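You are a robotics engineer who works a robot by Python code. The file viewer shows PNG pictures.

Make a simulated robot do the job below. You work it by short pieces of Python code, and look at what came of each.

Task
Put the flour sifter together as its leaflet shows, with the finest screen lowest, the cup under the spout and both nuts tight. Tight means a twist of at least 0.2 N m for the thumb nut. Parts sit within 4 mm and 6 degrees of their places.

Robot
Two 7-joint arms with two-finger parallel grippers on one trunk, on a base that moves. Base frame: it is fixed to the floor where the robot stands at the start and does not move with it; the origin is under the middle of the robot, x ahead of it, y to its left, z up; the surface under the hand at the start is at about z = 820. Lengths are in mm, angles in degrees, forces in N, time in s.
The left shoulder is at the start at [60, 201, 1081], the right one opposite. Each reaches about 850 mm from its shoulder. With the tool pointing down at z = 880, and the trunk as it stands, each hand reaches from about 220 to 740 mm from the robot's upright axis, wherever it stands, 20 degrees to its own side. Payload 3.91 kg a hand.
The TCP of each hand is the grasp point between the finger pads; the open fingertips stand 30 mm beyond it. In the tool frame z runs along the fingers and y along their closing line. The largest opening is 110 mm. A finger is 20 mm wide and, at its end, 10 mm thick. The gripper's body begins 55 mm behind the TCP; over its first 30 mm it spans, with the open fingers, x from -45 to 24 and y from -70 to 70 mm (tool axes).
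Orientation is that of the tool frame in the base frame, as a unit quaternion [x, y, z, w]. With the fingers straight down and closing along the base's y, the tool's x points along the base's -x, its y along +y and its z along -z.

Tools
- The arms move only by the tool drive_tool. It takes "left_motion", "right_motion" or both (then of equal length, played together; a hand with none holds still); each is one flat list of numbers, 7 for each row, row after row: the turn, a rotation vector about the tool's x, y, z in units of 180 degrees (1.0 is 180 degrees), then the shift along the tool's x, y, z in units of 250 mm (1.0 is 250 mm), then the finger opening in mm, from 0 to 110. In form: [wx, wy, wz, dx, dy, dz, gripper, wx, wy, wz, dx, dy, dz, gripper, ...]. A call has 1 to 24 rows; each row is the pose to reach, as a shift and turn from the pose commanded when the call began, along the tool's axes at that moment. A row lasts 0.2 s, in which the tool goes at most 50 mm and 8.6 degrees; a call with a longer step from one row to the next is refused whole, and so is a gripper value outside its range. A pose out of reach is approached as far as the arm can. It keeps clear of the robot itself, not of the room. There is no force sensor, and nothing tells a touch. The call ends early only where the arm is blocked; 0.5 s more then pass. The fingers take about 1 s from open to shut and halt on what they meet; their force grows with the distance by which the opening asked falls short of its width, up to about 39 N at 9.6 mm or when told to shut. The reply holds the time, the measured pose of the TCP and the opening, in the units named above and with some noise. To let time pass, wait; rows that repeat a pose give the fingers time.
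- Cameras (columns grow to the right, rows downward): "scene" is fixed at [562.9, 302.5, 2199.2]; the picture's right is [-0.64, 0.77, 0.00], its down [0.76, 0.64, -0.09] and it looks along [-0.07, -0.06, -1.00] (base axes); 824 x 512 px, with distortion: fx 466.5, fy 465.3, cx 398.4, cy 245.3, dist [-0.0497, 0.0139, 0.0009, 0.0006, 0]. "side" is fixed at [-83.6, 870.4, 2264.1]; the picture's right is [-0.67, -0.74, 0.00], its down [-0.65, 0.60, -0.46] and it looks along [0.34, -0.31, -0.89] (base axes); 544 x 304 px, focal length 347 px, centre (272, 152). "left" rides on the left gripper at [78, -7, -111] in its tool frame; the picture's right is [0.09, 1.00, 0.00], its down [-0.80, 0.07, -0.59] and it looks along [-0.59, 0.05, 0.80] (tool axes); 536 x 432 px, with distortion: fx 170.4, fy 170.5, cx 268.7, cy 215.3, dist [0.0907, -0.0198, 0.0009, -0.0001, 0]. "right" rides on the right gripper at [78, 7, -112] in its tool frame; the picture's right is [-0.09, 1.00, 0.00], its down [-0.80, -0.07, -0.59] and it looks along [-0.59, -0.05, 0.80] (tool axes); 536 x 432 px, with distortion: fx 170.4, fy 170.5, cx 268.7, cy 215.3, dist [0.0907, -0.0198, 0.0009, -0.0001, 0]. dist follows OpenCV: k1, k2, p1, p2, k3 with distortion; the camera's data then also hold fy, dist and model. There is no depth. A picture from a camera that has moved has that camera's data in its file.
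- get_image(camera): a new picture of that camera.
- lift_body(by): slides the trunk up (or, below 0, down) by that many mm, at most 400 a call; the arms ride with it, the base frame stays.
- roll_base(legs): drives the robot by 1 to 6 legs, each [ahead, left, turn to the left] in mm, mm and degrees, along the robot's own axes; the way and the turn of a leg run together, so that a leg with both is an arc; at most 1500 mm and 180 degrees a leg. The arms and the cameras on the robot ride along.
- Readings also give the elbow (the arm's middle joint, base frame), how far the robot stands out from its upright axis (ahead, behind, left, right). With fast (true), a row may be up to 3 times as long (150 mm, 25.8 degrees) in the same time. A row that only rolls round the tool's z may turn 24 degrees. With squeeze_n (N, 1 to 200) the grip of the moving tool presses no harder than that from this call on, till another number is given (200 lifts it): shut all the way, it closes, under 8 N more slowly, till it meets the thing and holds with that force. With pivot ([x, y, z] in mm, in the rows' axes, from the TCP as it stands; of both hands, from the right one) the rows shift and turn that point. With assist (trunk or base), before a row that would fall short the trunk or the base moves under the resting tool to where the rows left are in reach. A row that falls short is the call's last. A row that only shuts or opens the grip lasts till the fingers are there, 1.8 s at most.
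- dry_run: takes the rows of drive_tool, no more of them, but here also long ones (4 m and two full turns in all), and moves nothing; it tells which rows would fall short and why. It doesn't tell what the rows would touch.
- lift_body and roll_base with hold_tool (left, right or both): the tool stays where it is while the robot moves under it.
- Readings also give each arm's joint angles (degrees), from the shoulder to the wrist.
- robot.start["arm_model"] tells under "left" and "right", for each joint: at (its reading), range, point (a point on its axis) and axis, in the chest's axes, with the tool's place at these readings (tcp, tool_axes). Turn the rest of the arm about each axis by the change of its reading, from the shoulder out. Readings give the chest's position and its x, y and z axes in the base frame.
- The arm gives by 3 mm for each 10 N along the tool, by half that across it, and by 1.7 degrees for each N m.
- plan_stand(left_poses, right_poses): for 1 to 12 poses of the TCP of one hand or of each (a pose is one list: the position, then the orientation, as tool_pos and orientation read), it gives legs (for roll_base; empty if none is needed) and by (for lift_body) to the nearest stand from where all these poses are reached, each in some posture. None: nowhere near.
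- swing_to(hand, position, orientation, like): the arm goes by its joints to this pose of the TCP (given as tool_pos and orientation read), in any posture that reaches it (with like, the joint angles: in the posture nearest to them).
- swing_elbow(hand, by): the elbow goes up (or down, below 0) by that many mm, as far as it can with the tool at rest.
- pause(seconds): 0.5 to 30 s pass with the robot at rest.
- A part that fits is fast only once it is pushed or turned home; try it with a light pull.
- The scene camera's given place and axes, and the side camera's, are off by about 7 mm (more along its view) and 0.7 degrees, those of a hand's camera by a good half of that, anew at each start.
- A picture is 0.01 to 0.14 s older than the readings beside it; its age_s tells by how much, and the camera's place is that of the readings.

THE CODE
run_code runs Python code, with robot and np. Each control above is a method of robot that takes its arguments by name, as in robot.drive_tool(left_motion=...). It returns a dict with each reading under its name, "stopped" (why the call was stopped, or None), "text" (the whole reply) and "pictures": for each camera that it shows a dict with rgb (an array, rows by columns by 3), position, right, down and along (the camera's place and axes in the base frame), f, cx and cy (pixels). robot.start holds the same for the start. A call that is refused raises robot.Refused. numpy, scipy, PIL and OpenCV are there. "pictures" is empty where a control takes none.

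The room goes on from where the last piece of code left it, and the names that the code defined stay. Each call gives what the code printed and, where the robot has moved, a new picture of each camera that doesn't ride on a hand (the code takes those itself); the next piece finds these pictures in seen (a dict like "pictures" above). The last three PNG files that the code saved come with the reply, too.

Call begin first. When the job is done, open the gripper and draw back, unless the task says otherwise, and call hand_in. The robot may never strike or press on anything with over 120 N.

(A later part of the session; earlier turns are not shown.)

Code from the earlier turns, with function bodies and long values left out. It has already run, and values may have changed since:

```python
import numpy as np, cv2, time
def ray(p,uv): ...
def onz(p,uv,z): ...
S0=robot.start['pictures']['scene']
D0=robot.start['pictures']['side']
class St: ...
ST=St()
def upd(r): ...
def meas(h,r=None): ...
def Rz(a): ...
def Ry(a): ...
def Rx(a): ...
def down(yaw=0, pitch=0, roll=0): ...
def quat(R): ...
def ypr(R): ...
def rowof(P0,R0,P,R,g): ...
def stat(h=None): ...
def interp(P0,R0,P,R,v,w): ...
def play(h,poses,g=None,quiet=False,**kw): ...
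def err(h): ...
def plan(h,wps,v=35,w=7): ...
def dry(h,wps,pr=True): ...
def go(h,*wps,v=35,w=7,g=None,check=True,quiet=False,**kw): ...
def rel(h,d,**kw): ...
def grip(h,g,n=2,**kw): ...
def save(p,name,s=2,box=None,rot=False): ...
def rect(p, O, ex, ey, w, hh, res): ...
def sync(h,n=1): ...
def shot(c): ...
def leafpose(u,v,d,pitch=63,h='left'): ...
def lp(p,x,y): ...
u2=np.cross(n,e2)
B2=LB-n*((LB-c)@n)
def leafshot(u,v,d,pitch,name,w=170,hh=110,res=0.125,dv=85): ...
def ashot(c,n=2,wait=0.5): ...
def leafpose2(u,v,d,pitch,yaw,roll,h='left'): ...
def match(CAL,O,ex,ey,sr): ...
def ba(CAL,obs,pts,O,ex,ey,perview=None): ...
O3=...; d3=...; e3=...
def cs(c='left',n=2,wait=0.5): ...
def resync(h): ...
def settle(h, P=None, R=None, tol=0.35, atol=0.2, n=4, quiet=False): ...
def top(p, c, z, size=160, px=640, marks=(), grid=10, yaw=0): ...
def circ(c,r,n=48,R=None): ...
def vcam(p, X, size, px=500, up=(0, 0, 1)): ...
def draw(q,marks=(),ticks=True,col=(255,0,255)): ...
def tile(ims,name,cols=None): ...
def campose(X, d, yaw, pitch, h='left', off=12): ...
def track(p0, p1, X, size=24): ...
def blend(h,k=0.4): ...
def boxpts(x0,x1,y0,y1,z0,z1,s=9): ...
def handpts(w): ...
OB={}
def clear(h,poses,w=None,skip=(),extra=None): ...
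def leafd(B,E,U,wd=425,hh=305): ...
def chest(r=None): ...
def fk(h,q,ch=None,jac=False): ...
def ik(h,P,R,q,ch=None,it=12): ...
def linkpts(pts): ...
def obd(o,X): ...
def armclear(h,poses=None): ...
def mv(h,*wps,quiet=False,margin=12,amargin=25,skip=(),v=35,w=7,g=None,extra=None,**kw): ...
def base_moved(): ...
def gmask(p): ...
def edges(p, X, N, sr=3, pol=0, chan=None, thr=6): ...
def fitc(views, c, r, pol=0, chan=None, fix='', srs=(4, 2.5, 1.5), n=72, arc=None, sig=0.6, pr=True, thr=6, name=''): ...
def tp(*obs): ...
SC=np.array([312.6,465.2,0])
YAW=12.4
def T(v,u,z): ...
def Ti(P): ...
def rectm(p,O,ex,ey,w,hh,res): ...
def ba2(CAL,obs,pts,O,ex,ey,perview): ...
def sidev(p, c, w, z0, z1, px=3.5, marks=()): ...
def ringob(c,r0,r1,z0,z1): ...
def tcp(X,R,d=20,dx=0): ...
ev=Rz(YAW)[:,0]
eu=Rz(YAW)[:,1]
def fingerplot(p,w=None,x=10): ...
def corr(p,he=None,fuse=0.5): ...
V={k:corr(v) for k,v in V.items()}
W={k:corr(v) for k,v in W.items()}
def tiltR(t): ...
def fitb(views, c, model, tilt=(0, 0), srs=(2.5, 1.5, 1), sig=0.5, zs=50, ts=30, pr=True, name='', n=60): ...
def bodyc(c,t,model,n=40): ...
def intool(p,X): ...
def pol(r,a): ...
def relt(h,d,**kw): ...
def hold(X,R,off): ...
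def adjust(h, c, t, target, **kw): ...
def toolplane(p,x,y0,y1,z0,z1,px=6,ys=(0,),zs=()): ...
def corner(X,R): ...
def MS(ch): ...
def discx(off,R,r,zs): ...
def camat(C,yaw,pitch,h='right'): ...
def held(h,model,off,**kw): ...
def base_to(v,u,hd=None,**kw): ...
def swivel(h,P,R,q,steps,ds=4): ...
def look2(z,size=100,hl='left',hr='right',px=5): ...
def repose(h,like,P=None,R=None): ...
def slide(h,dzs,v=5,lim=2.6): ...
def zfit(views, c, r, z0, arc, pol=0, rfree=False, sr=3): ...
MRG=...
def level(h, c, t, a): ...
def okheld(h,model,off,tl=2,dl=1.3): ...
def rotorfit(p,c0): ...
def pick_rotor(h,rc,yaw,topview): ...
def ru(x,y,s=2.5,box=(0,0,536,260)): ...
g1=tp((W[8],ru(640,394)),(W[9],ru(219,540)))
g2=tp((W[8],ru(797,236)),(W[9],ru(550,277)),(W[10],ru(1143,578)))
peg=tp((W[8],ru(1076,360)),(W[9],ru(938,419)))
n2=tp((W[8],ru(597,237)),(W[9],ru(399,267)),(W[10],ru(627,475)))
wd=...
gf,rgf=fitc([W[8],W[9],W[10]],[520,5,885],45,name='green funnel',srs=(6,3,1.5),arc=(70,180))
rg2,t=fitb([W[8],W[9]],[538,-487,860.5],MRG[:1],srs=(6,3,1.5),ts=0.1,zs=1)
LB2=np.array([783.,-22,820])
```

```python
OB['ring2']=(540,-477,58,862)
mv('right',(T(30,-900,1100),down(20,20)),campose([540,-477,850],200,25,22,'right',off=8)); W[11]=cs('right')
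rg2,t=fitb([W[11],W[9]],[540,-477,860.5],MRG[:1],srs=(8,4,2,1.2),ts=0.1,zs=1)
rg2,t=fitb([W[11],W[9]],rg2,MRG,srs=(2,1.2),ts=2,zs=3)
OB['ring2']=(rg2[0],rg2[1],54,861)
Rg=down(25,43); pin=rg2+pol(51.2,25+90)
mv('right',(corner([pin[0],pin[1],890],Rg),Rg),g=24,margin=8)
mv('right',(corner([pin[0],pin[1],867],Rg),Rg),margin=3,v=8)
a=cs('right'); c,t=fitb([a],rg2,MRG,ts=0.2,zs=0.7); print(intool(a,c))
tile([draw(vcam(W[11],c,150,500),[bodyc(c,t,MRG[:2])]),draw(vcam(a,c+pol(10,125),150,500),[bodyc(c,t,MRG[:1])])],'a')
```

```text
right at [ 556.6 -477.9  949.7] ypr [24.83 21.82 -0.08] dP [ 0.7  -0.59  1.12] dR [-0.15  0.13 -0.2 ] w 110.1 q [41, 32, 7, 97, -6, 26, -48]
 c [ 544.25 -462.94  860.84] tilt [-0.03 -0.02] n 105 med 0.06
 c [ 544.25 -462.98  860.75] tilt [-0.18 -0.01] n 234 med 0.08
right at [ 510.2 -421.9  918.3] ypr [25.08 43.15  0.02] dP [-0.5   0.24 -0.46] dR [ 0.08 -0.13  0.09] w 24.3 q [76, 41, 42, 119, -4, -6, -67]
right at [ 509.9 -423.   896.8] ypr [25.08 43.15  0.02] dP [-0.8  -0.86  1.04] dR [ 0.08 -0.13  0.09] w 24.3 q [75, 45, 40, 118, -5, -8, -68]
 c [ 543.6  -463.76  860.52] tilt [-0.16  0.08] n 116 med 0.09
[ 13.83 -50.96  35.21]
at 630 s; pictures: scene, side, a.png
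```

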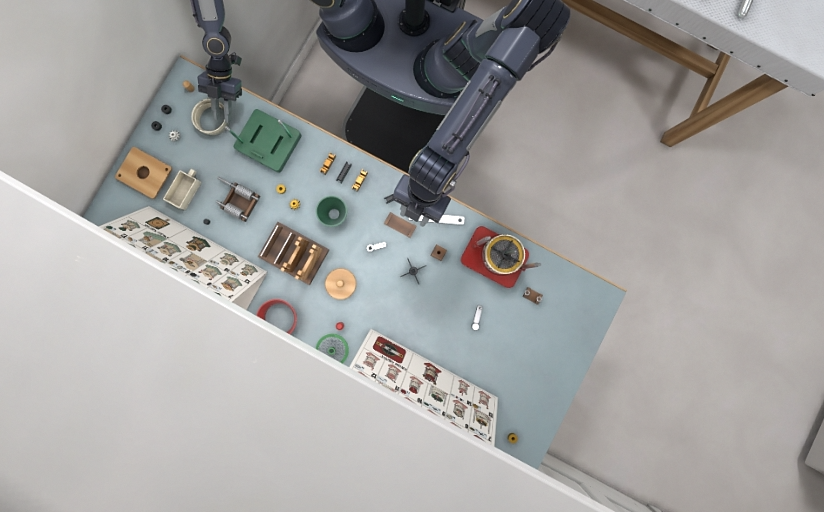

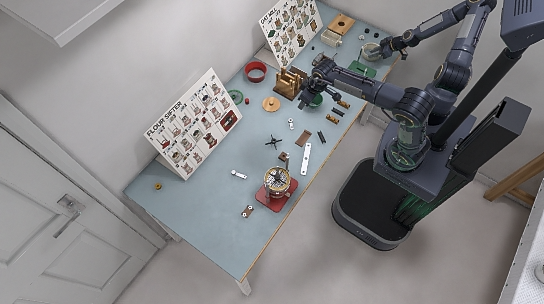

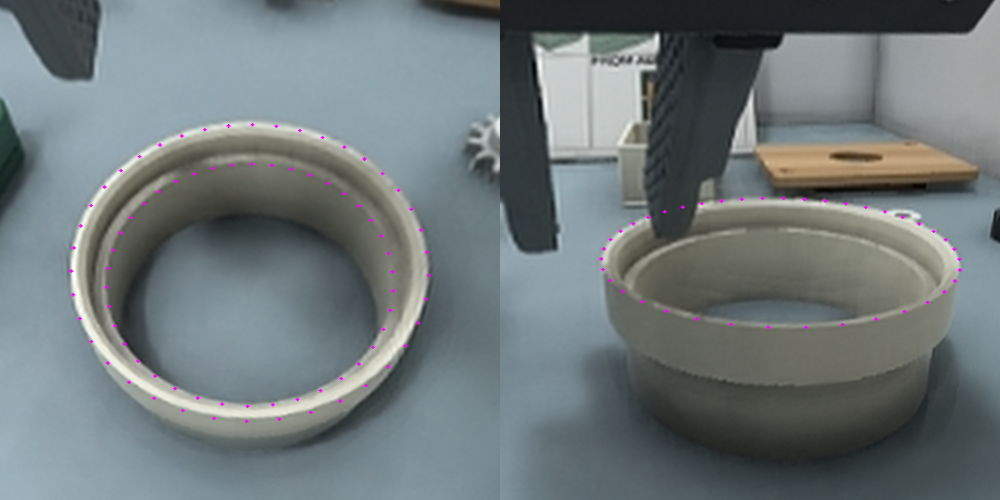

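```python
print(Ti(ST.r['right_elbow']),armclear('right')[0][:2])
relt('right',intool(a,c)-[3.9,-51.2,23.5],v=4)
a0=cs('right'); c0,t0=fitb([a0],c,MRG,srs=(2,1.2)); print(intool(a0,c0))
grip('right',0,n=1)
rel('right',[0,0,12],v=2.5)
a2=cs('right'); c2,t2=fitb([a2],c+[0,0,12],MRG,srs=(4,2.5,1.2)); offG=intool(a2,c2); print(offG)
del OB['ring2']
Rl=level('right',c2,t2,a2)
rgx=np.vstack([offG+circ([0,0,z],r,32)@Rl for z,r in((0,53),(-15,53),(-40,48.4))])
tile([draw(vcam(a2,c2,140,480),[bodyc(c2,t2,MRG[:1])])],'a')
```

```text
[ -323.14 -1023.59  1283.2 ] [(85, 'wallR'), (159, 'ring2')]
right at [ 510.8 -422.   879.4] ypr [25.08 43.15  0.02] dP [-0.15 -0.05 -1.44] dR [ 0.05 -0.08  0.05] w 24.3 q [75, 48, 39, 117, -6, -10, -69]
 c [ 544.63 -462.53  859.77] tilt [-0.03  0.05] n 103 med 0.10
[  3.59 -51.53  23.59]
right at [ 510.  -422.9  880.2] ypr [24.92 43.05  0.11] dP [-0.95 -0.95 -0.64] dR [ 0.06  0.04 -0.04] w 2.6 q [75, 48, 39, 117, -6, -9, -69]
right at [ 510.6 -422.6  892.2] ypr [24.87 43.08  0.25] dP [-0.35 -0.65 -0.64] dR [0.17 0.06 0.  ] w 2.6 q [75, 46, 40, 117, -6, -9, -68]
 c [ 542.69 -463.93  871.61] tilt [-0.12  0.13] n 86 med 0.09
[  5.04 -50.93  22.48]
at 634 s; pictures: scene, side, a.png
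```

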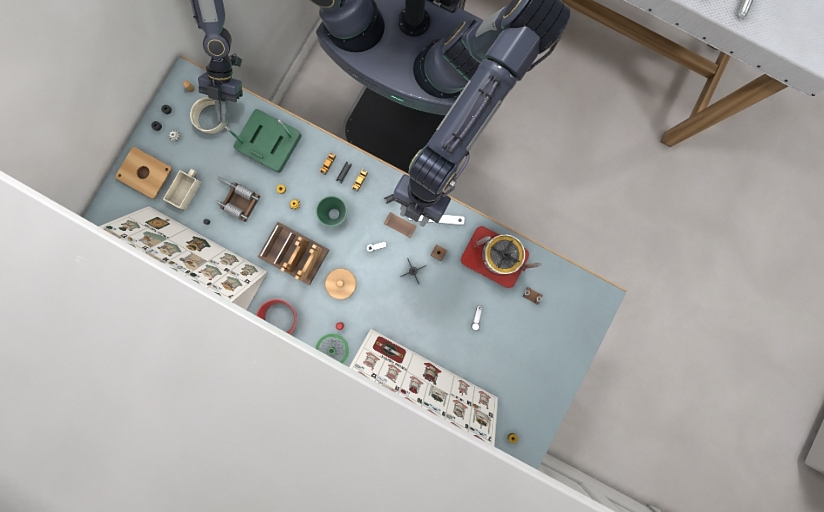

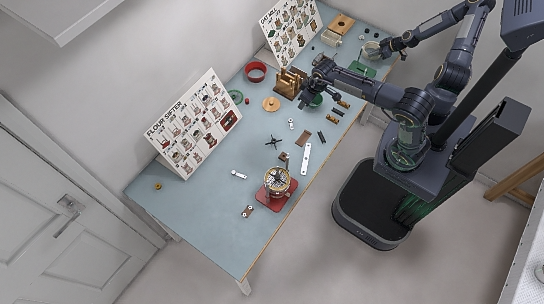

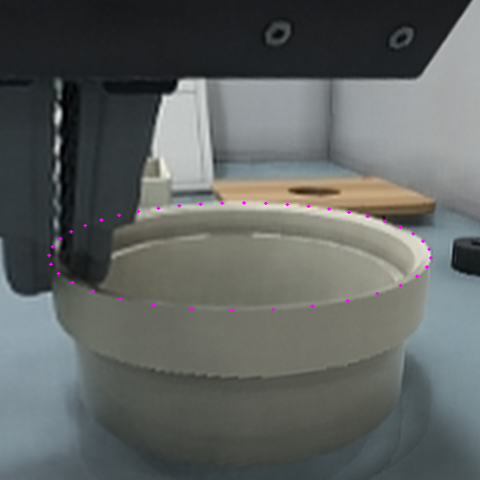

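```python
mv('right',hold([544,-463,960],Rl,offG),extra=rgx,v=20); print(Ti(ST.r['right_elbow']))
mv('right',hold([560,-440,1050],Rl,offG),extra=rgx,v=20); print(Ti(ST.r['right_elbow']))
Ri=Rz(50.4-25)@Rl
mv('right',hold(T(50,-700,1140),Ri,offG),extra=rgx,v=22,w=4); print(Ti(ST.r['right_elbow']))
base_to(-455,-40)
a,c,t=held('right',MRG,offG)
```

```text
right at [ 512.7 -421.1  979.5] ypr [24.92 43.05  0.11] dP [ 0.85  0.75 -0.43] dR [-0.11  0.15 -0.03] w 2.6 q [78, 30, 47, 120, -1, 1, -61]
[-345.08 -980.88 1355.1 ]
right at [ 528.6 -399.5 1071.6] ypr [24.92 43.05  0.11] dP [ 0.75 -0.65  1.67] dR [-0.11  0.15 -0.03] w 2.6 q [75, 15, 52, 117, 5, 13, -54]
[-356.96 -918.47 1415.3 ]
right at [ 463.6 -183.1 1159. ] ypr [50.31 43.33  0.02] dP [-1.45  1.25 -0.93] dR [ 0.01 -0.14 -0.11] w 2.4 q [53, 5, 63, 120, -1, 24, -36]
[-362.62 -864.6  1446.8 ]
legs [[-22.5, 479.1, 0.0]] None
base v,u [-459.84  -33.13] hd 11.8
left P [ 290.7  703.6 1170.8] ypr [12.74 15.16  0.04] w 39.7 q [-8.8, 11.5, -7.9, 95.1, -21.4, 59.7, 8.1]
right P [ 339.6  292.4 1159.3] ypr [50.58 43.37  0.02] w 2.4 q [52.8, 4.9, 62.9, 120.2, -0.7, 23.9, -35.5]
elbows [-324.55  272.04 1449.  ] [-381.07 -370.62 1445.3 ]
  held: c [  29.78 -206.96 1138.94] tilt [-0.21 -0.09] in tool [  5.22 -50.79  22.16]
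at 645 s; pictures: scene, side
```

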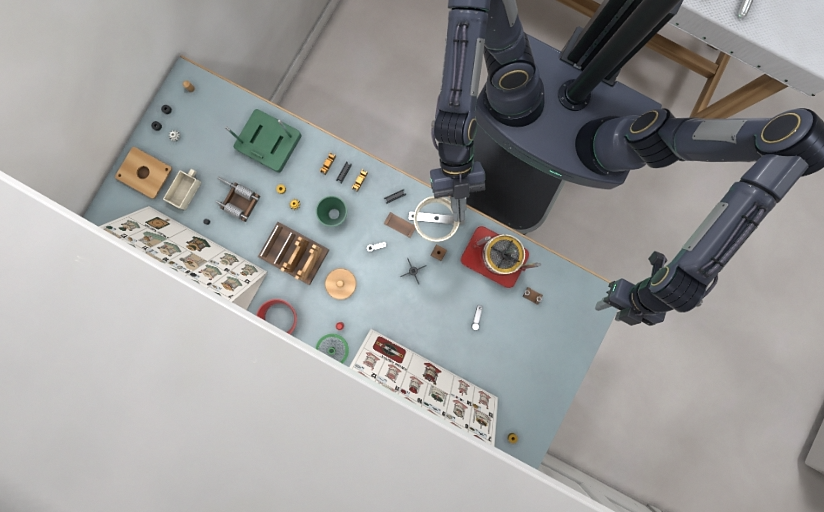

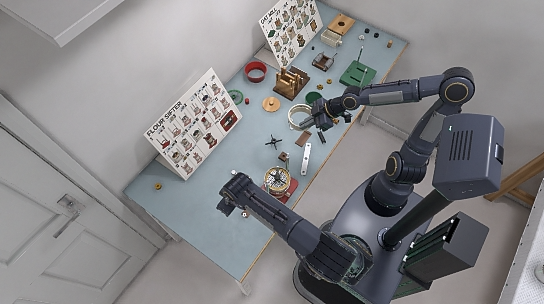

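```python
mv('left',camat(T(-100,300,1130),-57,40,'left'),camat(T(-100,270,1040),-57,48,'left'),g=110)
mv('right',hold(T(-0.8,0.5,1140),Ri,offG),extra=rgx,v=20); print(Ti(ST.r['right_elbow']))
mv('right',hold(T(-0.8,0.5,1070),Ri,offG),extra=rgx,v=10,margin=6); print(Ti(ST.r['right_elbow']))
a,c,t=held('right',MRG,offG)
mv('right',hold(T(-0.8,0.5,1010),Ri,offG),extra=rgx,v=6,margin=5,skip=('funnel',)); print(Ti(ST.r['right_elbow']))
a,c,t=held('right',MRG,offG); b=cs('left',wait=0)
tile([sidev(a,SC,150,895,1045,4),sidev(b,SC,150,905,1055,4)],'a')
```

```text
left at [ 235.6  597.7 1023.7] ypr [-57.19  48.2   -0.09] dP [-0.58 -0.59  0.01] dR [-0.2  -0.05 -0.26] w 110.3 q [22, 21, 2, 122, 48, 40, -130]
right at [ 266.8  489.8 1159.8] ypr [50.58 43.37  0.02] dP [ 1.78  0.9  -0.13] dR [ 0.04 -0.17  0.17] w 2.4 q [-16, 22, 33, 115, -65, 30, 53]
[-273.46 -308.68 1442.4 ]
right at [ 265.5  488.9 1089.3] ypr [50.58 43.37  0.02] dP [ 0.48  0.   -0.63] dR [ 0.04 -0.17  0.17] w 2.4 q [-19, 30, 25, 121, -95, 24, 81]
[-241.32 -282.16 1432.6 ]
  held: c [  -1.18    0.55 1069.75] tilt [-0.28 -0.05] in tool [  5.26 -50.87  22.27]
right at [ 264.6  488.9 1030.6] ypr [49.98 43.32  0.15] dP [-0.42  0.    0.67] dR [ 0.06 -0.06 -0.35] w 2.4 q [-15, 40, 27, 124, -120, 30, 103]
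[-190.63 -271.4  1397.7 ]
  held: c [  -2.15    0.58 1009.57] tilt [-0.31  0.13] in tool [  5.39 -50.62  22.05]
at 659 s; pictures: scene, side, a.png
```

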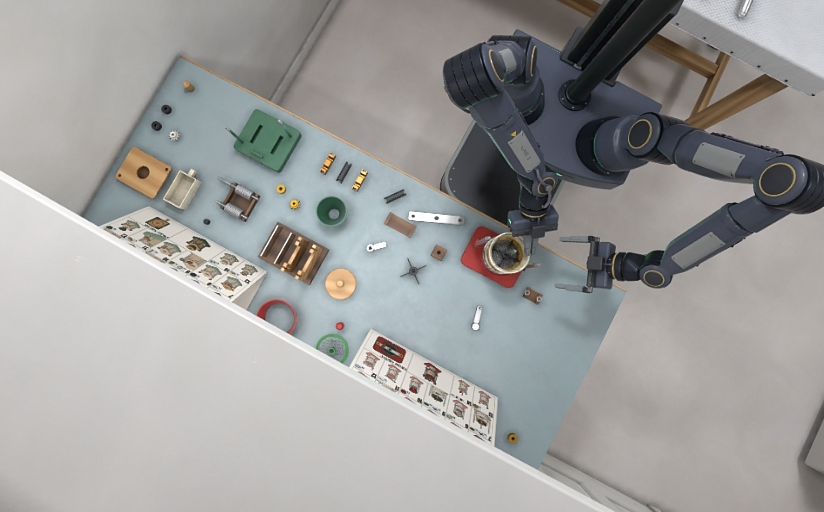

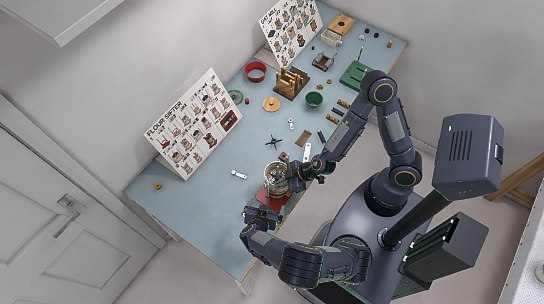

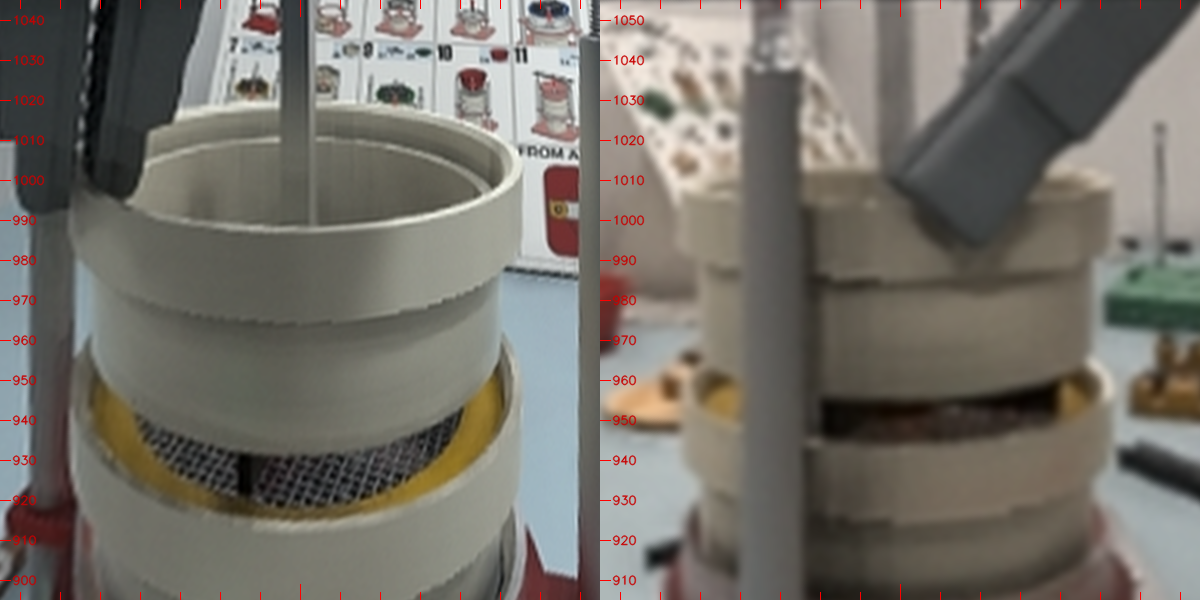

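```python
rel('right',-0.8*(0.94*ev+0.35*eu)+[0,0,-6],v=2)
a,c,t=held('right',MRG,offG); b=cs('left',wait=0); ims=[sidev(b,SC,130,920,1020,4)]
rel('right',[0,0,-7],v=1.4)
a,c,t=held('right',MRG[:3],offG)
if abs(t).max()<1:
    rel('right',[0,0,-3],v=1)
    a,c,t=held('right',MRG[:3],offG)
b=cs('left',wait=0)
tile(ims+[sidev(a,SC,130,920,1020,4),sidev(b,SC,130,920,1020,4)],'a')
```

```text
right at [ 264.9  488.9 1024. ] ypr [50.04 43.28  0.01] dP [ 0.72  0.44 -0.2 ] dR [-0.06 -0.08 -0.25] w 2.4 q [-15, 41, 27, 124, -122, 31, 104]
  held: c [  -2.71    0.42 1004.28] tilt [-0.33  0.08] in tool [  5.27 -50.76  22.24]
right at [ 266.1  488.3 1016.7] ypr [49.98 43.32  0.15] dP [ 1.92 -0.16 -0.5 ] dR [ 0.04 -0.04 -0.21] w 2.4 q [-14, 42, 27, 124, -124, 32, 106]
  held: c [ -1.23  -0.15 996.6 ] tilt [-0.39  0.11] in tool [  5.31 -50.75  22.25]
right at [ 265.9  488.6 1014.8] ypr [50.06 43.38 -0.05] dP [1.72 0.14 0.6 ] dR [-0.01 -0.18 -0.26] w 2.6 q [-13, 43, 28, 125, -126, 32, 106]
  held: c [ -1.67   0.61 995.15] tilt [-0.24 -0.14] in tool [  5.22 -50.92  22.39]
at 664 s; pictures: scene, side, a.png
```

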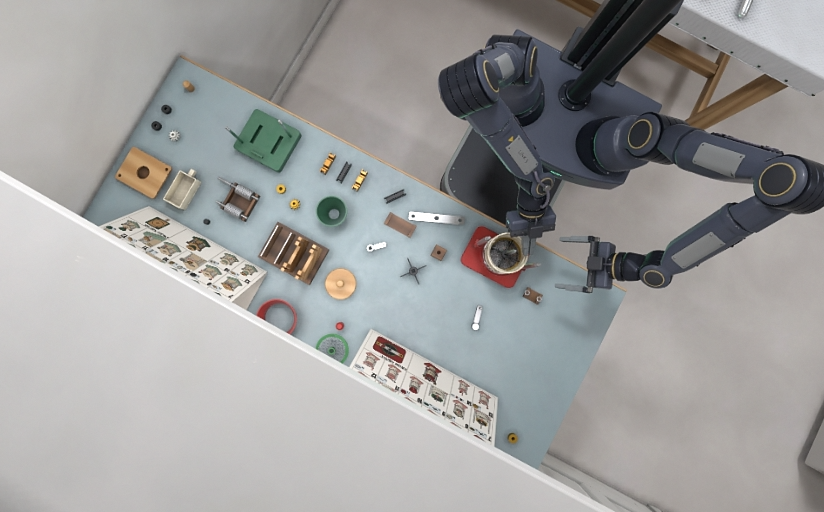

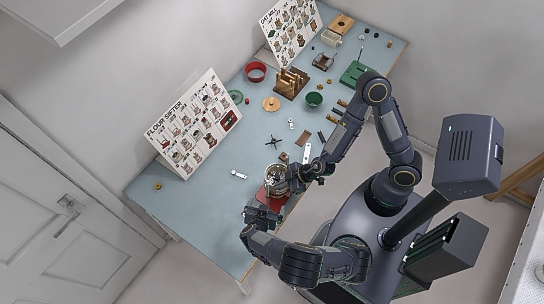

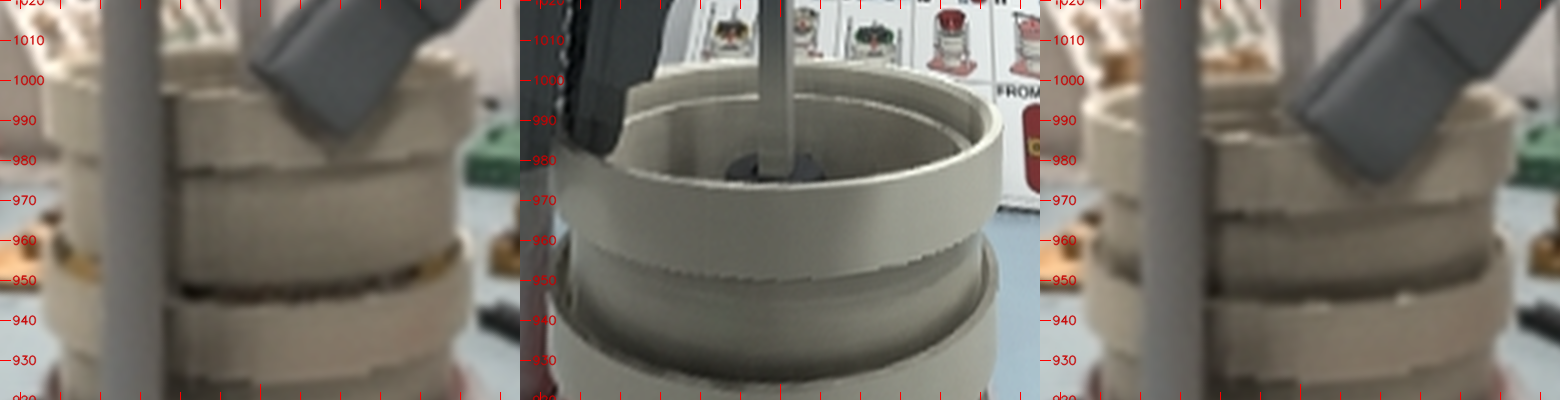

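```python
rel('right',[0,0,-0.5],quiet=True)
grip('right',16,n=2)
mv('right',ST.cmd['right'][0]+[0,0,22],v=6,margin=5)
a=cs('right'); b=cs('left',wait=0)
c,t=fitb([a,b],T(-1,0.5,994),MRG[:3]); print(Ti(c)); ring2S=c
c_,t_=fitb([a,b],T(-1,0.5,961),[dict(r=52.95,pol=1,arc=(0,80)),MRG[2]],ts=0.2); print('lower ring',Ti(c_))
tile([sidev(a,SC,150,895,1045,4),sidev(b,SC,150,895,1045,4)],'a')
OB['funnel']=(SC[0],SC[1],54,995)
mv('right',ST.cmd['right'][0]-0.79*40*ev-0.62*40*eu+[0,0,70],margin=5,v=15)
mv('right',(T(20,-150,1160),down(40,35)),v=20)
```

```text
right at [ 265.7  488.7 1012.9] ypr [49.94 42.82 -0.02] dP [ 1.52  0.24 -0.8 ] dR [-0.42  0.19 -0.36] w 15.6 q [-14, 43, 27, 124, -124, 32, 106]
right at [ 264.9  488.5 1035.6] ypr [49.94 42.82 -0.02] dP [ 0.72  0.04 -0.1 ] dR [-0.42  0.19 -0.36] w 15.6 q [-17, 38, 26, 124, -117, 28, 101]
 c [311.87 464.24 995.01] tilt [-0.16 -0.2 ] n 160 med 0.14
[ -0.92  -0.78 995.01]
 c [311.64 464.44 960.29] tilt [-0.04  0.05] n 34 med 0.11
lower ring [ -1.1   -0.53 960.29]
right at [ 239.1  457.7 1106.4] ypr [49.94 42.82 -0.02] dP [0.17 0.23 0.74] dR [-0.25  0.11 -0.21] w 15.6 q [-19, 21, 27, 127, -86, 24, 76]
right at [ 365.8  321.3 1156.8] ypr [39.74 35.18  0.42] dP [ 1.46 -1.69 -3.2 ] dR [ 0.38  0.08 -0.02] w 15.6 q [16, 12, 37, 112, -33, 34, 9]
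at 674 s; pictures: scene, side, a.png
```

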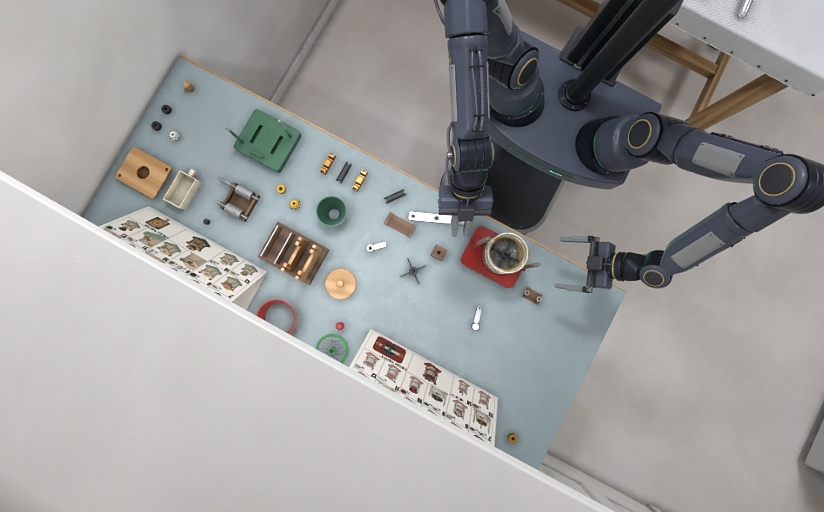

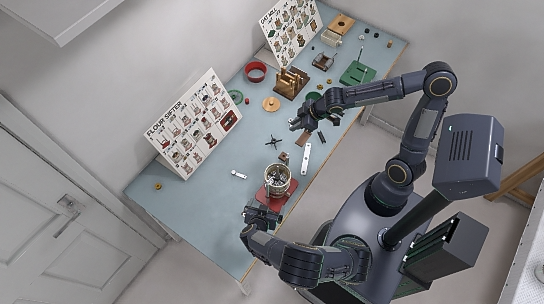

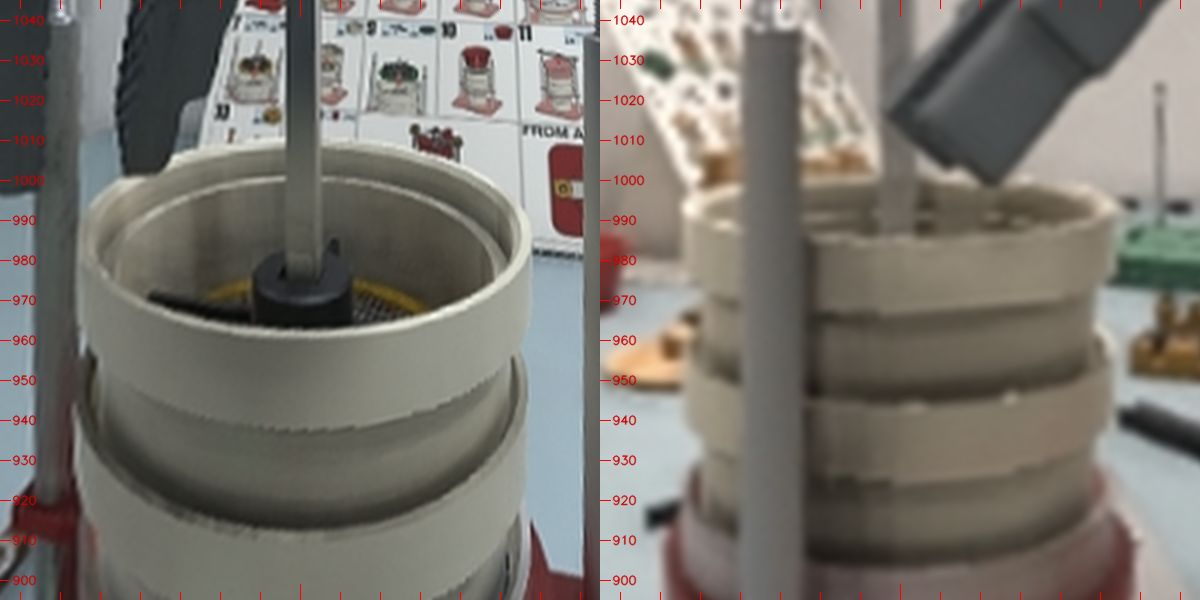

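```python
mv('left',(T(-50,260,1100),down(-30,35)),(T(-30,330,1170),down(0,10)))
mv('right',(T(0,-230,1170),down(20,20)))
base_to(-310,-170)
OB['knob']=(765,247,13,850); OB['green']=(833,275,52,836); OB['hopper']=(865,95,66,885)
mv('right',(T(330,-370,1060),down(YAW+10,30)),g=110); W[12]=cs('right')
save(W[12],'a',2.5,box=(0,0,536,260),rot=True)
```

```text
left at [ 211.7  780.9 1171. ] ypr [ 0.35  9.98 -0.03] dP [-0.74 -0.16  1.  ] dR [-0.03  0.02  0.34] w 110.3 q [10, 5, -4, 96, -16, 66, -23]
right at [ 361.6  240.7 1170.2] ypr [20.1  20.16  0.17] dP [-0.39  0.13  0.2 ] dR [ 0.21 -0.09  0.16] w 15.6 q [15, 9, 31, 105, -31, 56, 19]
legs [[151.2, -135.4, 0.0]] None
base v,u [-308.82 -164.01] hd 11.8
left P [ 383.5  680.8 1169.9] ypr [ 0.35  9.98 -0.03] w 110.3 q [10.5, 4.6, -3.7, 95.7, -15.8, 66.3, -22.7]
right P [ 532.9  140.1 1170.4] ypr [19.84 20.04  0.24] w 15.6 q [15.1, 9.1, 31.4, 104.9, -31.3, 55.5, 19.1]
elbows [-219.18  153.85 1449.7 ] [-198.83 -496.38 1445.6 ]
right at [ 717.5  175.6 1058.2] ypr [22.51 30.11 -0.2 ] dP [ 3.15  0.91 -1.8 ] dR [-0.12 -0.17  0.01] w 109.8 q [12, 41, 24, 82, -50, 38, 21]
at 685 s; pictures: scene, side, a.png
```

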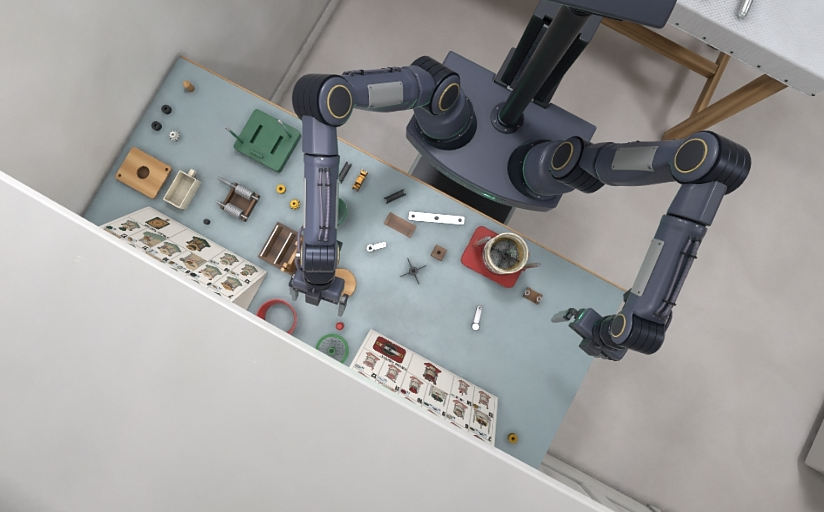

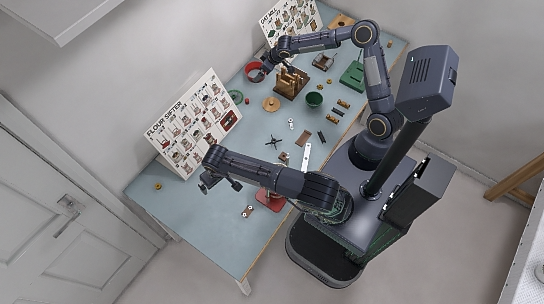

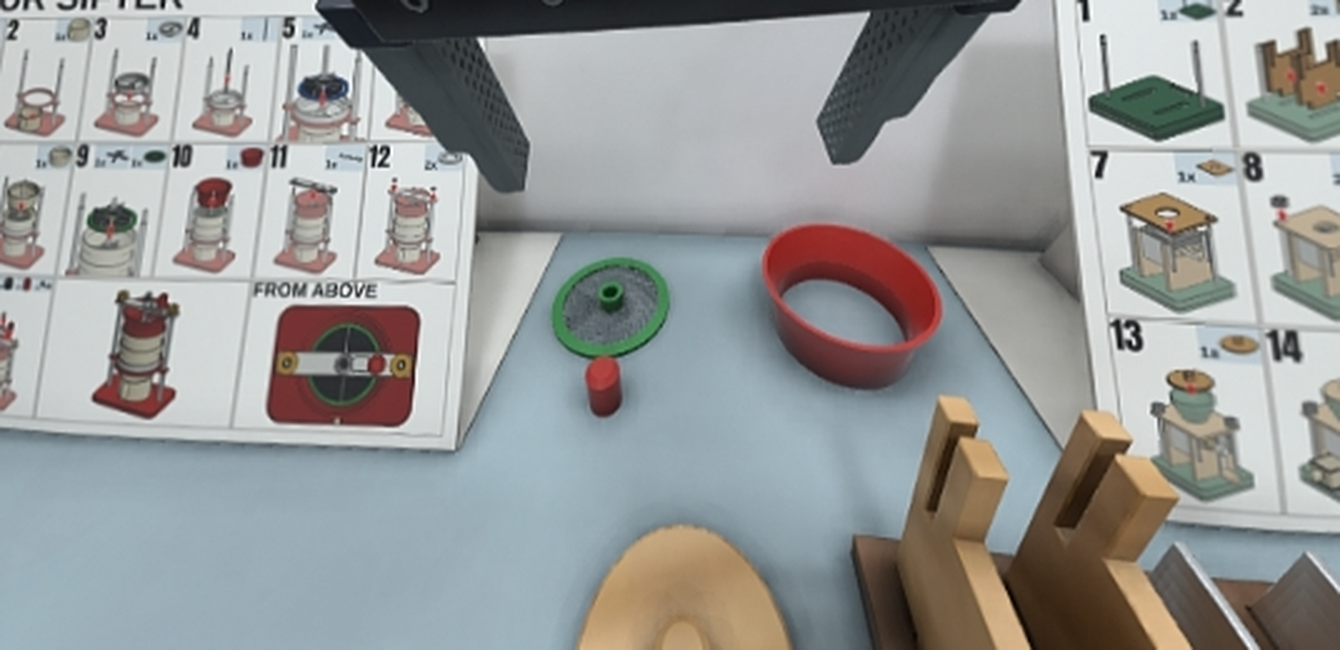

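```python
def boxob(c,hv,hu,z,yaw=YAW):
    def f(X):
        Y=(X-np.array([c[0],c[1],0]))@Rz(yaw); d=np.c_[np.abs(Y[:,0])-hv,np.abs(Y[:,1])-hu,X[:,2]-z]
        return np.linalg.norm(np.maximum(d,0),axis=1)+np.minimum(d.max(1),0)
    return f
print('leaf corner',Ti(onz(W[12],ru(457,448),820)),'leaf2 foot',Ti(onz(W[12],ru(1060,445),820)),'wall foot',Ti(onz(W[12],ru(700,236),820)),'rack corner',Ti(onz(W[12],ru(853,537),832)))
print([Ti(x) for x in wd], Ti(B2),Ti(B2+e3*425))
OB['wood']=boxob(T(290,-478,0),62,42,951); OB['wood2']=boxob(T(290,-530,0),70,108,885)
GCH=[-1,1.5,-0.5]; RCH=[1,-0.5,-0.5]
mv('right',(T(430,-385,1000),down(YAW+15,30))); W[13]=cs('right')
gr,t=fitb([W[12],W[13]],onz(W[12],ru(611,305),824),MS(GCH),ts=0.2,srs=(4,2,1.2)); print(Ti(gr))
hp,rhp=fitc([W[12],W[13]],onz(W[12],ru(850,280),872),56,chan=RCH,pol=1,arc=(80,180),srs=(6,3,1.5),name='hopper rim'); print(Ti(hp))
tile([draw(vcam(W[13],gr-[30,0,0],190,600),[bodyc(gr,t,MS(GCH))]),draw(vcam(W[13],hp-[0,0,20],160,600),[circ(hp,rhp)])],'a')
```

```text
leaf corner [ 360.86 -224.85  820.  ] leaf2 foot [ 389.72 -577.42  820.  ] wall foot [ 552.47 -369.49  820.  ] rack corner [ 331.33 -446.2   832.  ]
[array([ 240.51, -461.7 ,  943.74]), array([ 327.75, -455.26,  939.29]), array([ 315.21, -511.97,  948.45]), array([ 310.68, -605.09,  880.11])] [371.1  197.46 815.18] [ 368.07 -227.52  814.91]
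Traceback (most recent call last):
  File "code118", line 11, in <module>
    mv('right',(T(430,-385,1000),down(YAW+15,30))); W[13]=cs('right')
    ~~^^^^^^^^^^^^^^^^^^^^^^^^^^^^^^^^^^^^^^^^^^^^
RuntimeError: clearance [(6.3, 'wall'), (65.3, 'wood'), (84.0, 'hopper')]
at 685 s; pictures: none, as the robot has not moved
```

```python
n_=np.cross(ray(S0,(100,228))[0],ray(S0,(500,452))[0])
for uv in ((26,50),(60,27)):
    v_=ray(D0,uv)[0]; o=np.array(D0['position']); X=o+v_*((np.array(S0['position'])-o)@n_)/(v_@n_); print('shelf edge',Ti(X))
OB['wall']=lambda X:545-((X-SC)@Rz(YAW))[:,0]
OB['leaf2']=leafd(T(385,-575,820),e3,-d3)
mv('right',(T(430,-385,1000),down(YAW+15,30))); W[13]=cs('right')
gr,t=fitb([W[12],W[13]],onz(W[12],ru(611,305),824),MS(GCH),ts=0.2,srs=(4,2,1.2)); print(Ti(gr))
hp,rhp=fitc([W[12],W[13]],onz(W[12],ru(850,280),872),56,chan=RCH,pol=1,arc=(80,180),srs=(6,3,1.5),name='hopper rim'); print(Ti(hp))
tile([draw(vcam(W[13],gr-[30,0,0],190,600),[bodyc(gr,t,MS(GCH))]),draw(vcam(W[13],hp-[0,0,20],160,600),[circ(hp,rhp)])],'a')
```

```text
shelf edge [ 295.12  371.87 1815.18]
shelf edge [ 294.42  301.3  1813.06]
right at [ 815.2  182.2 1001.8] ypr [27.27 30.12  0.22] dP [-0.04  0.68  1.8 ] dR [ 0.22 -0.02 -0.03] w 109.8 q [14, 62, 28, 53, -46, 44, 0]
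 c [832.81 276.9  823.62] tilt [-0.16  0.1 ] n 239 med 0.10
[ 467.64 -295.62  823.62]
hopper rim c [860.74  99.71 870.96] D 114.8 n [40, 40] med 0.07 off 0.7
[ 456.87 -474.67  870.96]
at 687 s; pictures: scene, side, a.png
```

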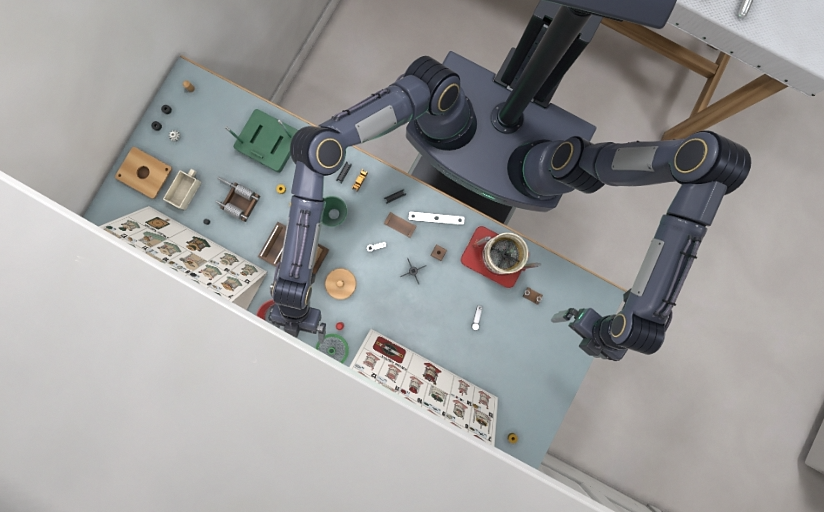

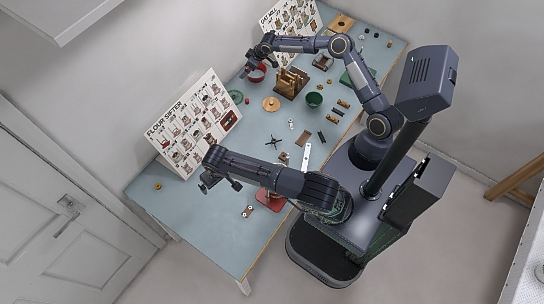

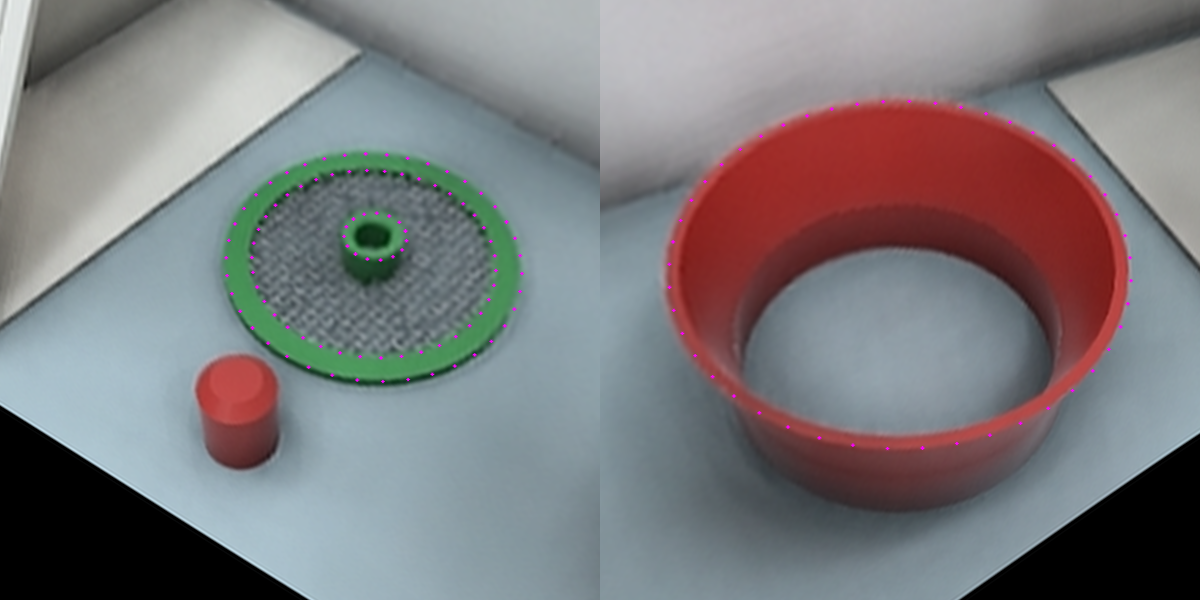

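```python
q=vcam(W[13],gr-[30,0,0],190,600)
kn=tp((q,(236,381)),(W[12],ru(603,368))); print(Ti(kn))
OB['knob']=(kn[0],kn[1],12,kn[2]+2); OB['hopper']=(hp[0],hp[1],58,872); OB['green']=(gr[0],gr[1],49,834)
for yw in (15,25,35):
    for pt in (30,36,43):
        R=down(YAW+yw,pt); ps=(corner([gr[0],gr[1],825],R),R)
        print(yw,pt,clear('right',[ps],36,skip=('green','table'))[:3],armclear('right',[ps])[0][:1],ik('right',*ps,ST.r['right_joint angles'],it=40)[0].round(0))
```

```text
[759.37 245.25 854.91] 4.3
[ 389.11 -310.76  854.91]
15 30 [(0.0, 'leaf'), (29.7, 'lid'), (37.2, 'knob')] [(84, 'wood')] [  5.  86.  24.  34. -50.  38.   4.]
15 36 [(1.3, 'leaf'), (13.7, 'lid'), (29.4, 'knob')] [(73, 'wood')] [  7.  82.  20.  43. -54.  27.  11.]
15 43 [(-5.3, 'lid'), (4.5, 'leaf'), (20.7, 'knob')] [(59, 'wood')] [  6.  79.  11.  51. -56.  13.  21.]
25 30 [(1.9, 'leaf'), (29.8, 'lid'), (32.1, 'wood2')] [(71, 'wood')] [  8.  87.  31.  30. -48.  42. -13.]
25 36 [(6.4, 'leaf'), (13.7, 'lid'), (24.6, 'wood2')] [(55, 'wood')] [ 11.  84.  30.  40. -50.  31. -10.]
25 43 [(-5.3, 'lid'), (14.1, 'wood2'), (14.3, 'leaf')] [(37, 'wood')] [ 15.  82.  30.  48. -54.  20.  -6.]
35 30 [(7.3, 'leaf'), (11.9, 'wood'), (12.3, 'wood2')] [(60, 'wood')] [  9.  90.  38.  23. -45.  48. -31.]
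35 36 [(3.3, 'wood2'), (6.2, 'wood'), (13.7, 'lid')] [(42, 'wood')] [ 14.  87.  39.  34. -47.  38. -30.]
35 43 [(-6.6, 'wood2'), (-5.3, 'lid'), (1.0, 'wood')] [(19, 'wood')] [ 19.  87.  44.  42. -50.  29. -30.]
at 687 s; pictures: none, as the robot has not moved
```

```python
ld,rld=fitc([W[0],V[0],V[1],V[10]],[668,167,830],46,chan=[1,0,-1],pol=1,arc=(80,180),srs=(5,2.5,1.5),name='lid')
OB['lid']=(ld[0],ld[1],rld+1,ld[2]+1); OB['lidknob']=(ld[0],ld[1],12,ld[2]+18)
OB['wood2']=boxob(T(275,-580,0),55,35,885); OB['wood3']=boxob(T(275,-535,0),65,95,834); OB['wood']=boxob(T(277,-484,0),56,37,950)
E=np.array([B2+e3*425+u2*s for s in (10,100,200,290)])
O4=O3+d3*310
edge=[]
for uv in (ru(460,400),ru(468,300),ru(475,200)):
    v_=ray(W[12],uv)[0]; o=np.array(W[12]['position']); n_=np.cross(e3,d3); edge.append(Ti(o+v_*((O3-o)@n_)/(v_@n_)))
print(np.array(edge))
Bq=O3+d3*((820-O3[2])/d3[2]); print(Ti(Bq))
OB['leaf']=leafd(Bq,e3,-d3,wd=Ti(Bq)[1]+226,hh=305)
for yw in (22,27,32):
    for pt in (34,38,42):
        R=down(YAW+yw,pt); ps=(corner([gr[0],gr[1],825],R),R)
        print(yw,pt,clear('right',[ps],36,skip=('green','table'))[:3],armclear('right',[ps])[0][:1],ik('right',*ps,ST.r['right_joint angles'],it=40)[0].round(0))
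```

```text
lid c [670.27 167.89 827.48] D 91.6 n [40, 40, 40, 25] med 0.07 off 0.6
[[ 370.88 -226.87  847.33]
 [ 399.21 -226.62  896.38]
 [ 429.96 -226.31  949.62]]
[358.01 202.62 820.  ]
22 34 [(4.8, 'leaf'), (31.6, 'knob'), (38.9, 'lidknob')] [(75, 'wood')] [  9.  84.  28.  38. -50.  33.  -5.]
22 38 [(7.5, 'leaf'), (26.7, 'knob'), (29.9, 'lid')] [(65, 'wood')] [ 11.  83.  27.  44. -52.  26.  -2.]
22 42 [(10.1, 'leaf'), (18.9, 'lid'), (20.9, 'lidknob')] [(55, 'wood')] [ 12.  82.  25.  48. -54.  19.   1.]
27 34 [(7.5, 'leaf'), (31.3, 'knob'), (36.0, 'hopper')] [(67, 'wood')] [ 11.  86.  32.  36. -49.  36. -15.]
27 38 [(10.8, 'leaf'), (26.5, 'knob'), (29.6, 'lidknob')] [(56, 'wood')] [ 13.  84.  32.  42. -50.  29. -13.]
27 42 [(14.0, 'leaf'), (18.9, 'lid'), (20.3, 'lidknob')] [(45, 'wood')] [ 15.  83.  33.  46. -53.  23. -12.]
32 34 [(10.7, 'leaf'), (26.1, 'wood'), (30.9, 'knob')] [(61, 'wood')] [ 12.  87.  36.  33. -47.  39. -24.]
32 38 [(14.5, 'leaf'), (22.9, 'wood'), (26.5, 'knob')] [(49, 'wood')] [ 15.  86.  37.  39. -49.  33. -24.]
32 42 [(18.2, 'leaf'), (18.7, 'lidknob'), (18.9, 'lid')] [(37, 'wood')] [ 17.  86.  39.  43. -51.  27. -23.]
at 687 s; pictures: none, as the robot has not moved
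```

```python
Rgr=down(YAW+32,38)
grip('right',36,n=1,quiet=True)
mv('right',(corner([gr[0]-5,gr[1]-15,900],Rgr),Rgr),margin=10,v=15)
mv('right',(corner([gr[0],gr[1],845],Rgr),Rgr),margin=8,v=8)
a=cs('right'); c,t=fitb([a],gr,MS(GCH),ts=0.3,zs=0.5); print(intool(a,c))
tile([draw(vcam(a,c,120,500),[bodyc(c,t,MS(GCH))]),top(a,c,823,100,500)],'a')
```

```text
right at [819.2 254.6 928.8] ypr [44.44 38.03 -0.15] dP [-1.05  0.11 -1.  ] dR [-0.06 -0.11 -0.05] w 36.2 q [15, 74, 35, 49, -46, 35, -20]
right at [824.9 270.1 874.4] ypr [44.44 38.03 -0.15] dP [-0.35  0.61 -0.4 ] dR [-0.06 -0.11 -0.05] w 36.2 q [14, 83, 35, 41, -46, 32, -23]
  arm clearance now (63, 'wood')
 c [831.79 277.33 823.5 ] tilt [-0.12 -0.03] n 117 med 0.10
[23.33  0.3  46.2 ]
at 693 s; pictures: scene, side, a.png
```

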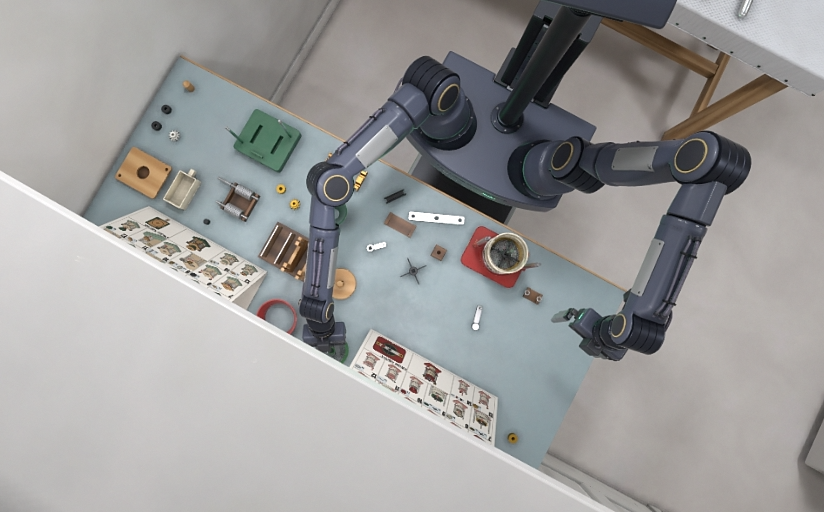

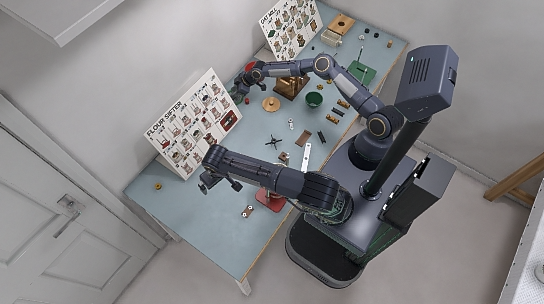

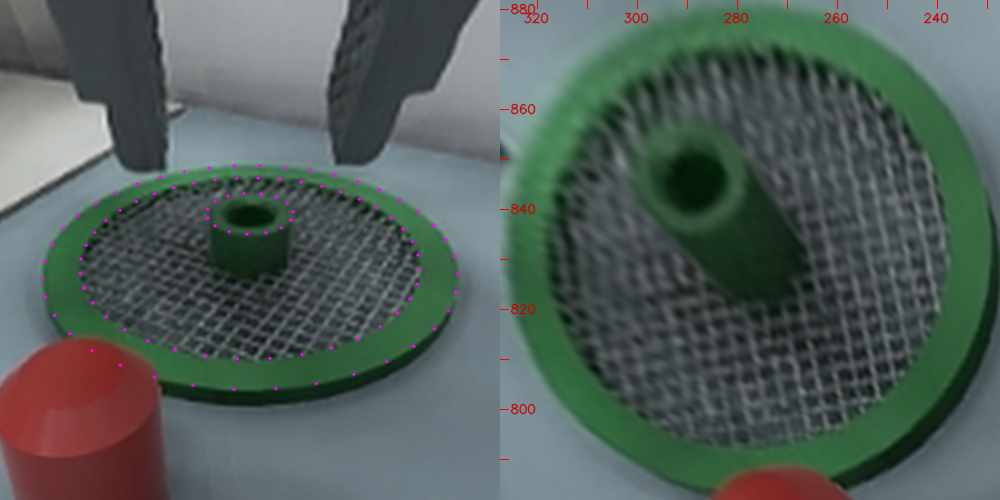

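```python
relt('right',intool(a,c)-[10.9,0,31.3],v=4)
a0=cs('right'); c0,t0=fitb([a0],c,MS(GCH),ts=0.3,zs=0.5); print(intool(a0,c0))
grip('right',0,n=1)
rel('right',[0,0,20],v=4)
a=cs('right'); c,t=fitb([a],c0+[0,0,20],MS(GCH)); offS=intool(a,c); print(offS)
del OB['green']
Rl=level('right',c,t,a); scx=discx(offS,Rl,49,(0,-4))
mv('right',hold([828,262,890],Rl,offS),hold([790,215,990],Rl,offS),extra=scx,v=15,margin=8)
Rn3=Rz(-32)@Rl
mv('right',hold(T(200,-330,1120),Rn3,offS),extra=scx,v=25,w=5,margin=8); print(Ti(ST.r['right_elbow']))
a,c,t=held('right',MS(GCH),offS)
```

```text
right at [825.6 270.7 855. ] ypr [44.44 38.03 -0.15] dP [ 1.13  1.2  -0.24] dR [-0.04 -0.07 -0.03] w 36.2 q [14, 85, 35, 40, -45, 32, -24]
 c [832.83 277.3  823.37] tilt [-0.01 -0.05] n 83 med 0.09
[11.49 -0.36 31.03]
right at [825.5 270.5 855. ] ypr [44.51 37.96 -0.02] dP [ 1.03  1.   -0.24] dR [-0.01  0.06  0.12] w 18.3 q [14, 85, 35, 40, -45, 32, -24]
right at [824.8 269.8 874.2] ypr [44.51 37.96 -0.02] dP [ 0.33  0.3  -1.04] dR [-0.01  0.06  0.12] w 18.3 q [14, 83, 35, 42, -46, 33, -22]
 c [832.08 277.27 843.09] tilt [-0.19 -0.02] n 84 med 0.10
[11.38 -0.11 31.26]
right at [ 782.4  207.6 1023.4] ypr [43.99 37.92  0.7 ] dP [-0.21 -0.26  1.76] dR [0.29 0.4  0.03] w 18.3 q [22, 59, 39, 64, -45, 38, -16]
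right at [ 570.1  182.7 1151.3] ypr [12.57 37.91 -0.19] dP [ 1.35 -1.01 -0.34] dR [-0.23  0.04  0.06] w 18.3 q [-4, 12, 15, 113, -58, 35, 54]
[-178.4  -478.45 1448.6 ]
  held: c [ 201.07 -330.65 1120.3 ] tilt [-0.08 -0.  ] in tool [11.41 -0.12 31.26]
at 705 s; pictures: scene, side
```

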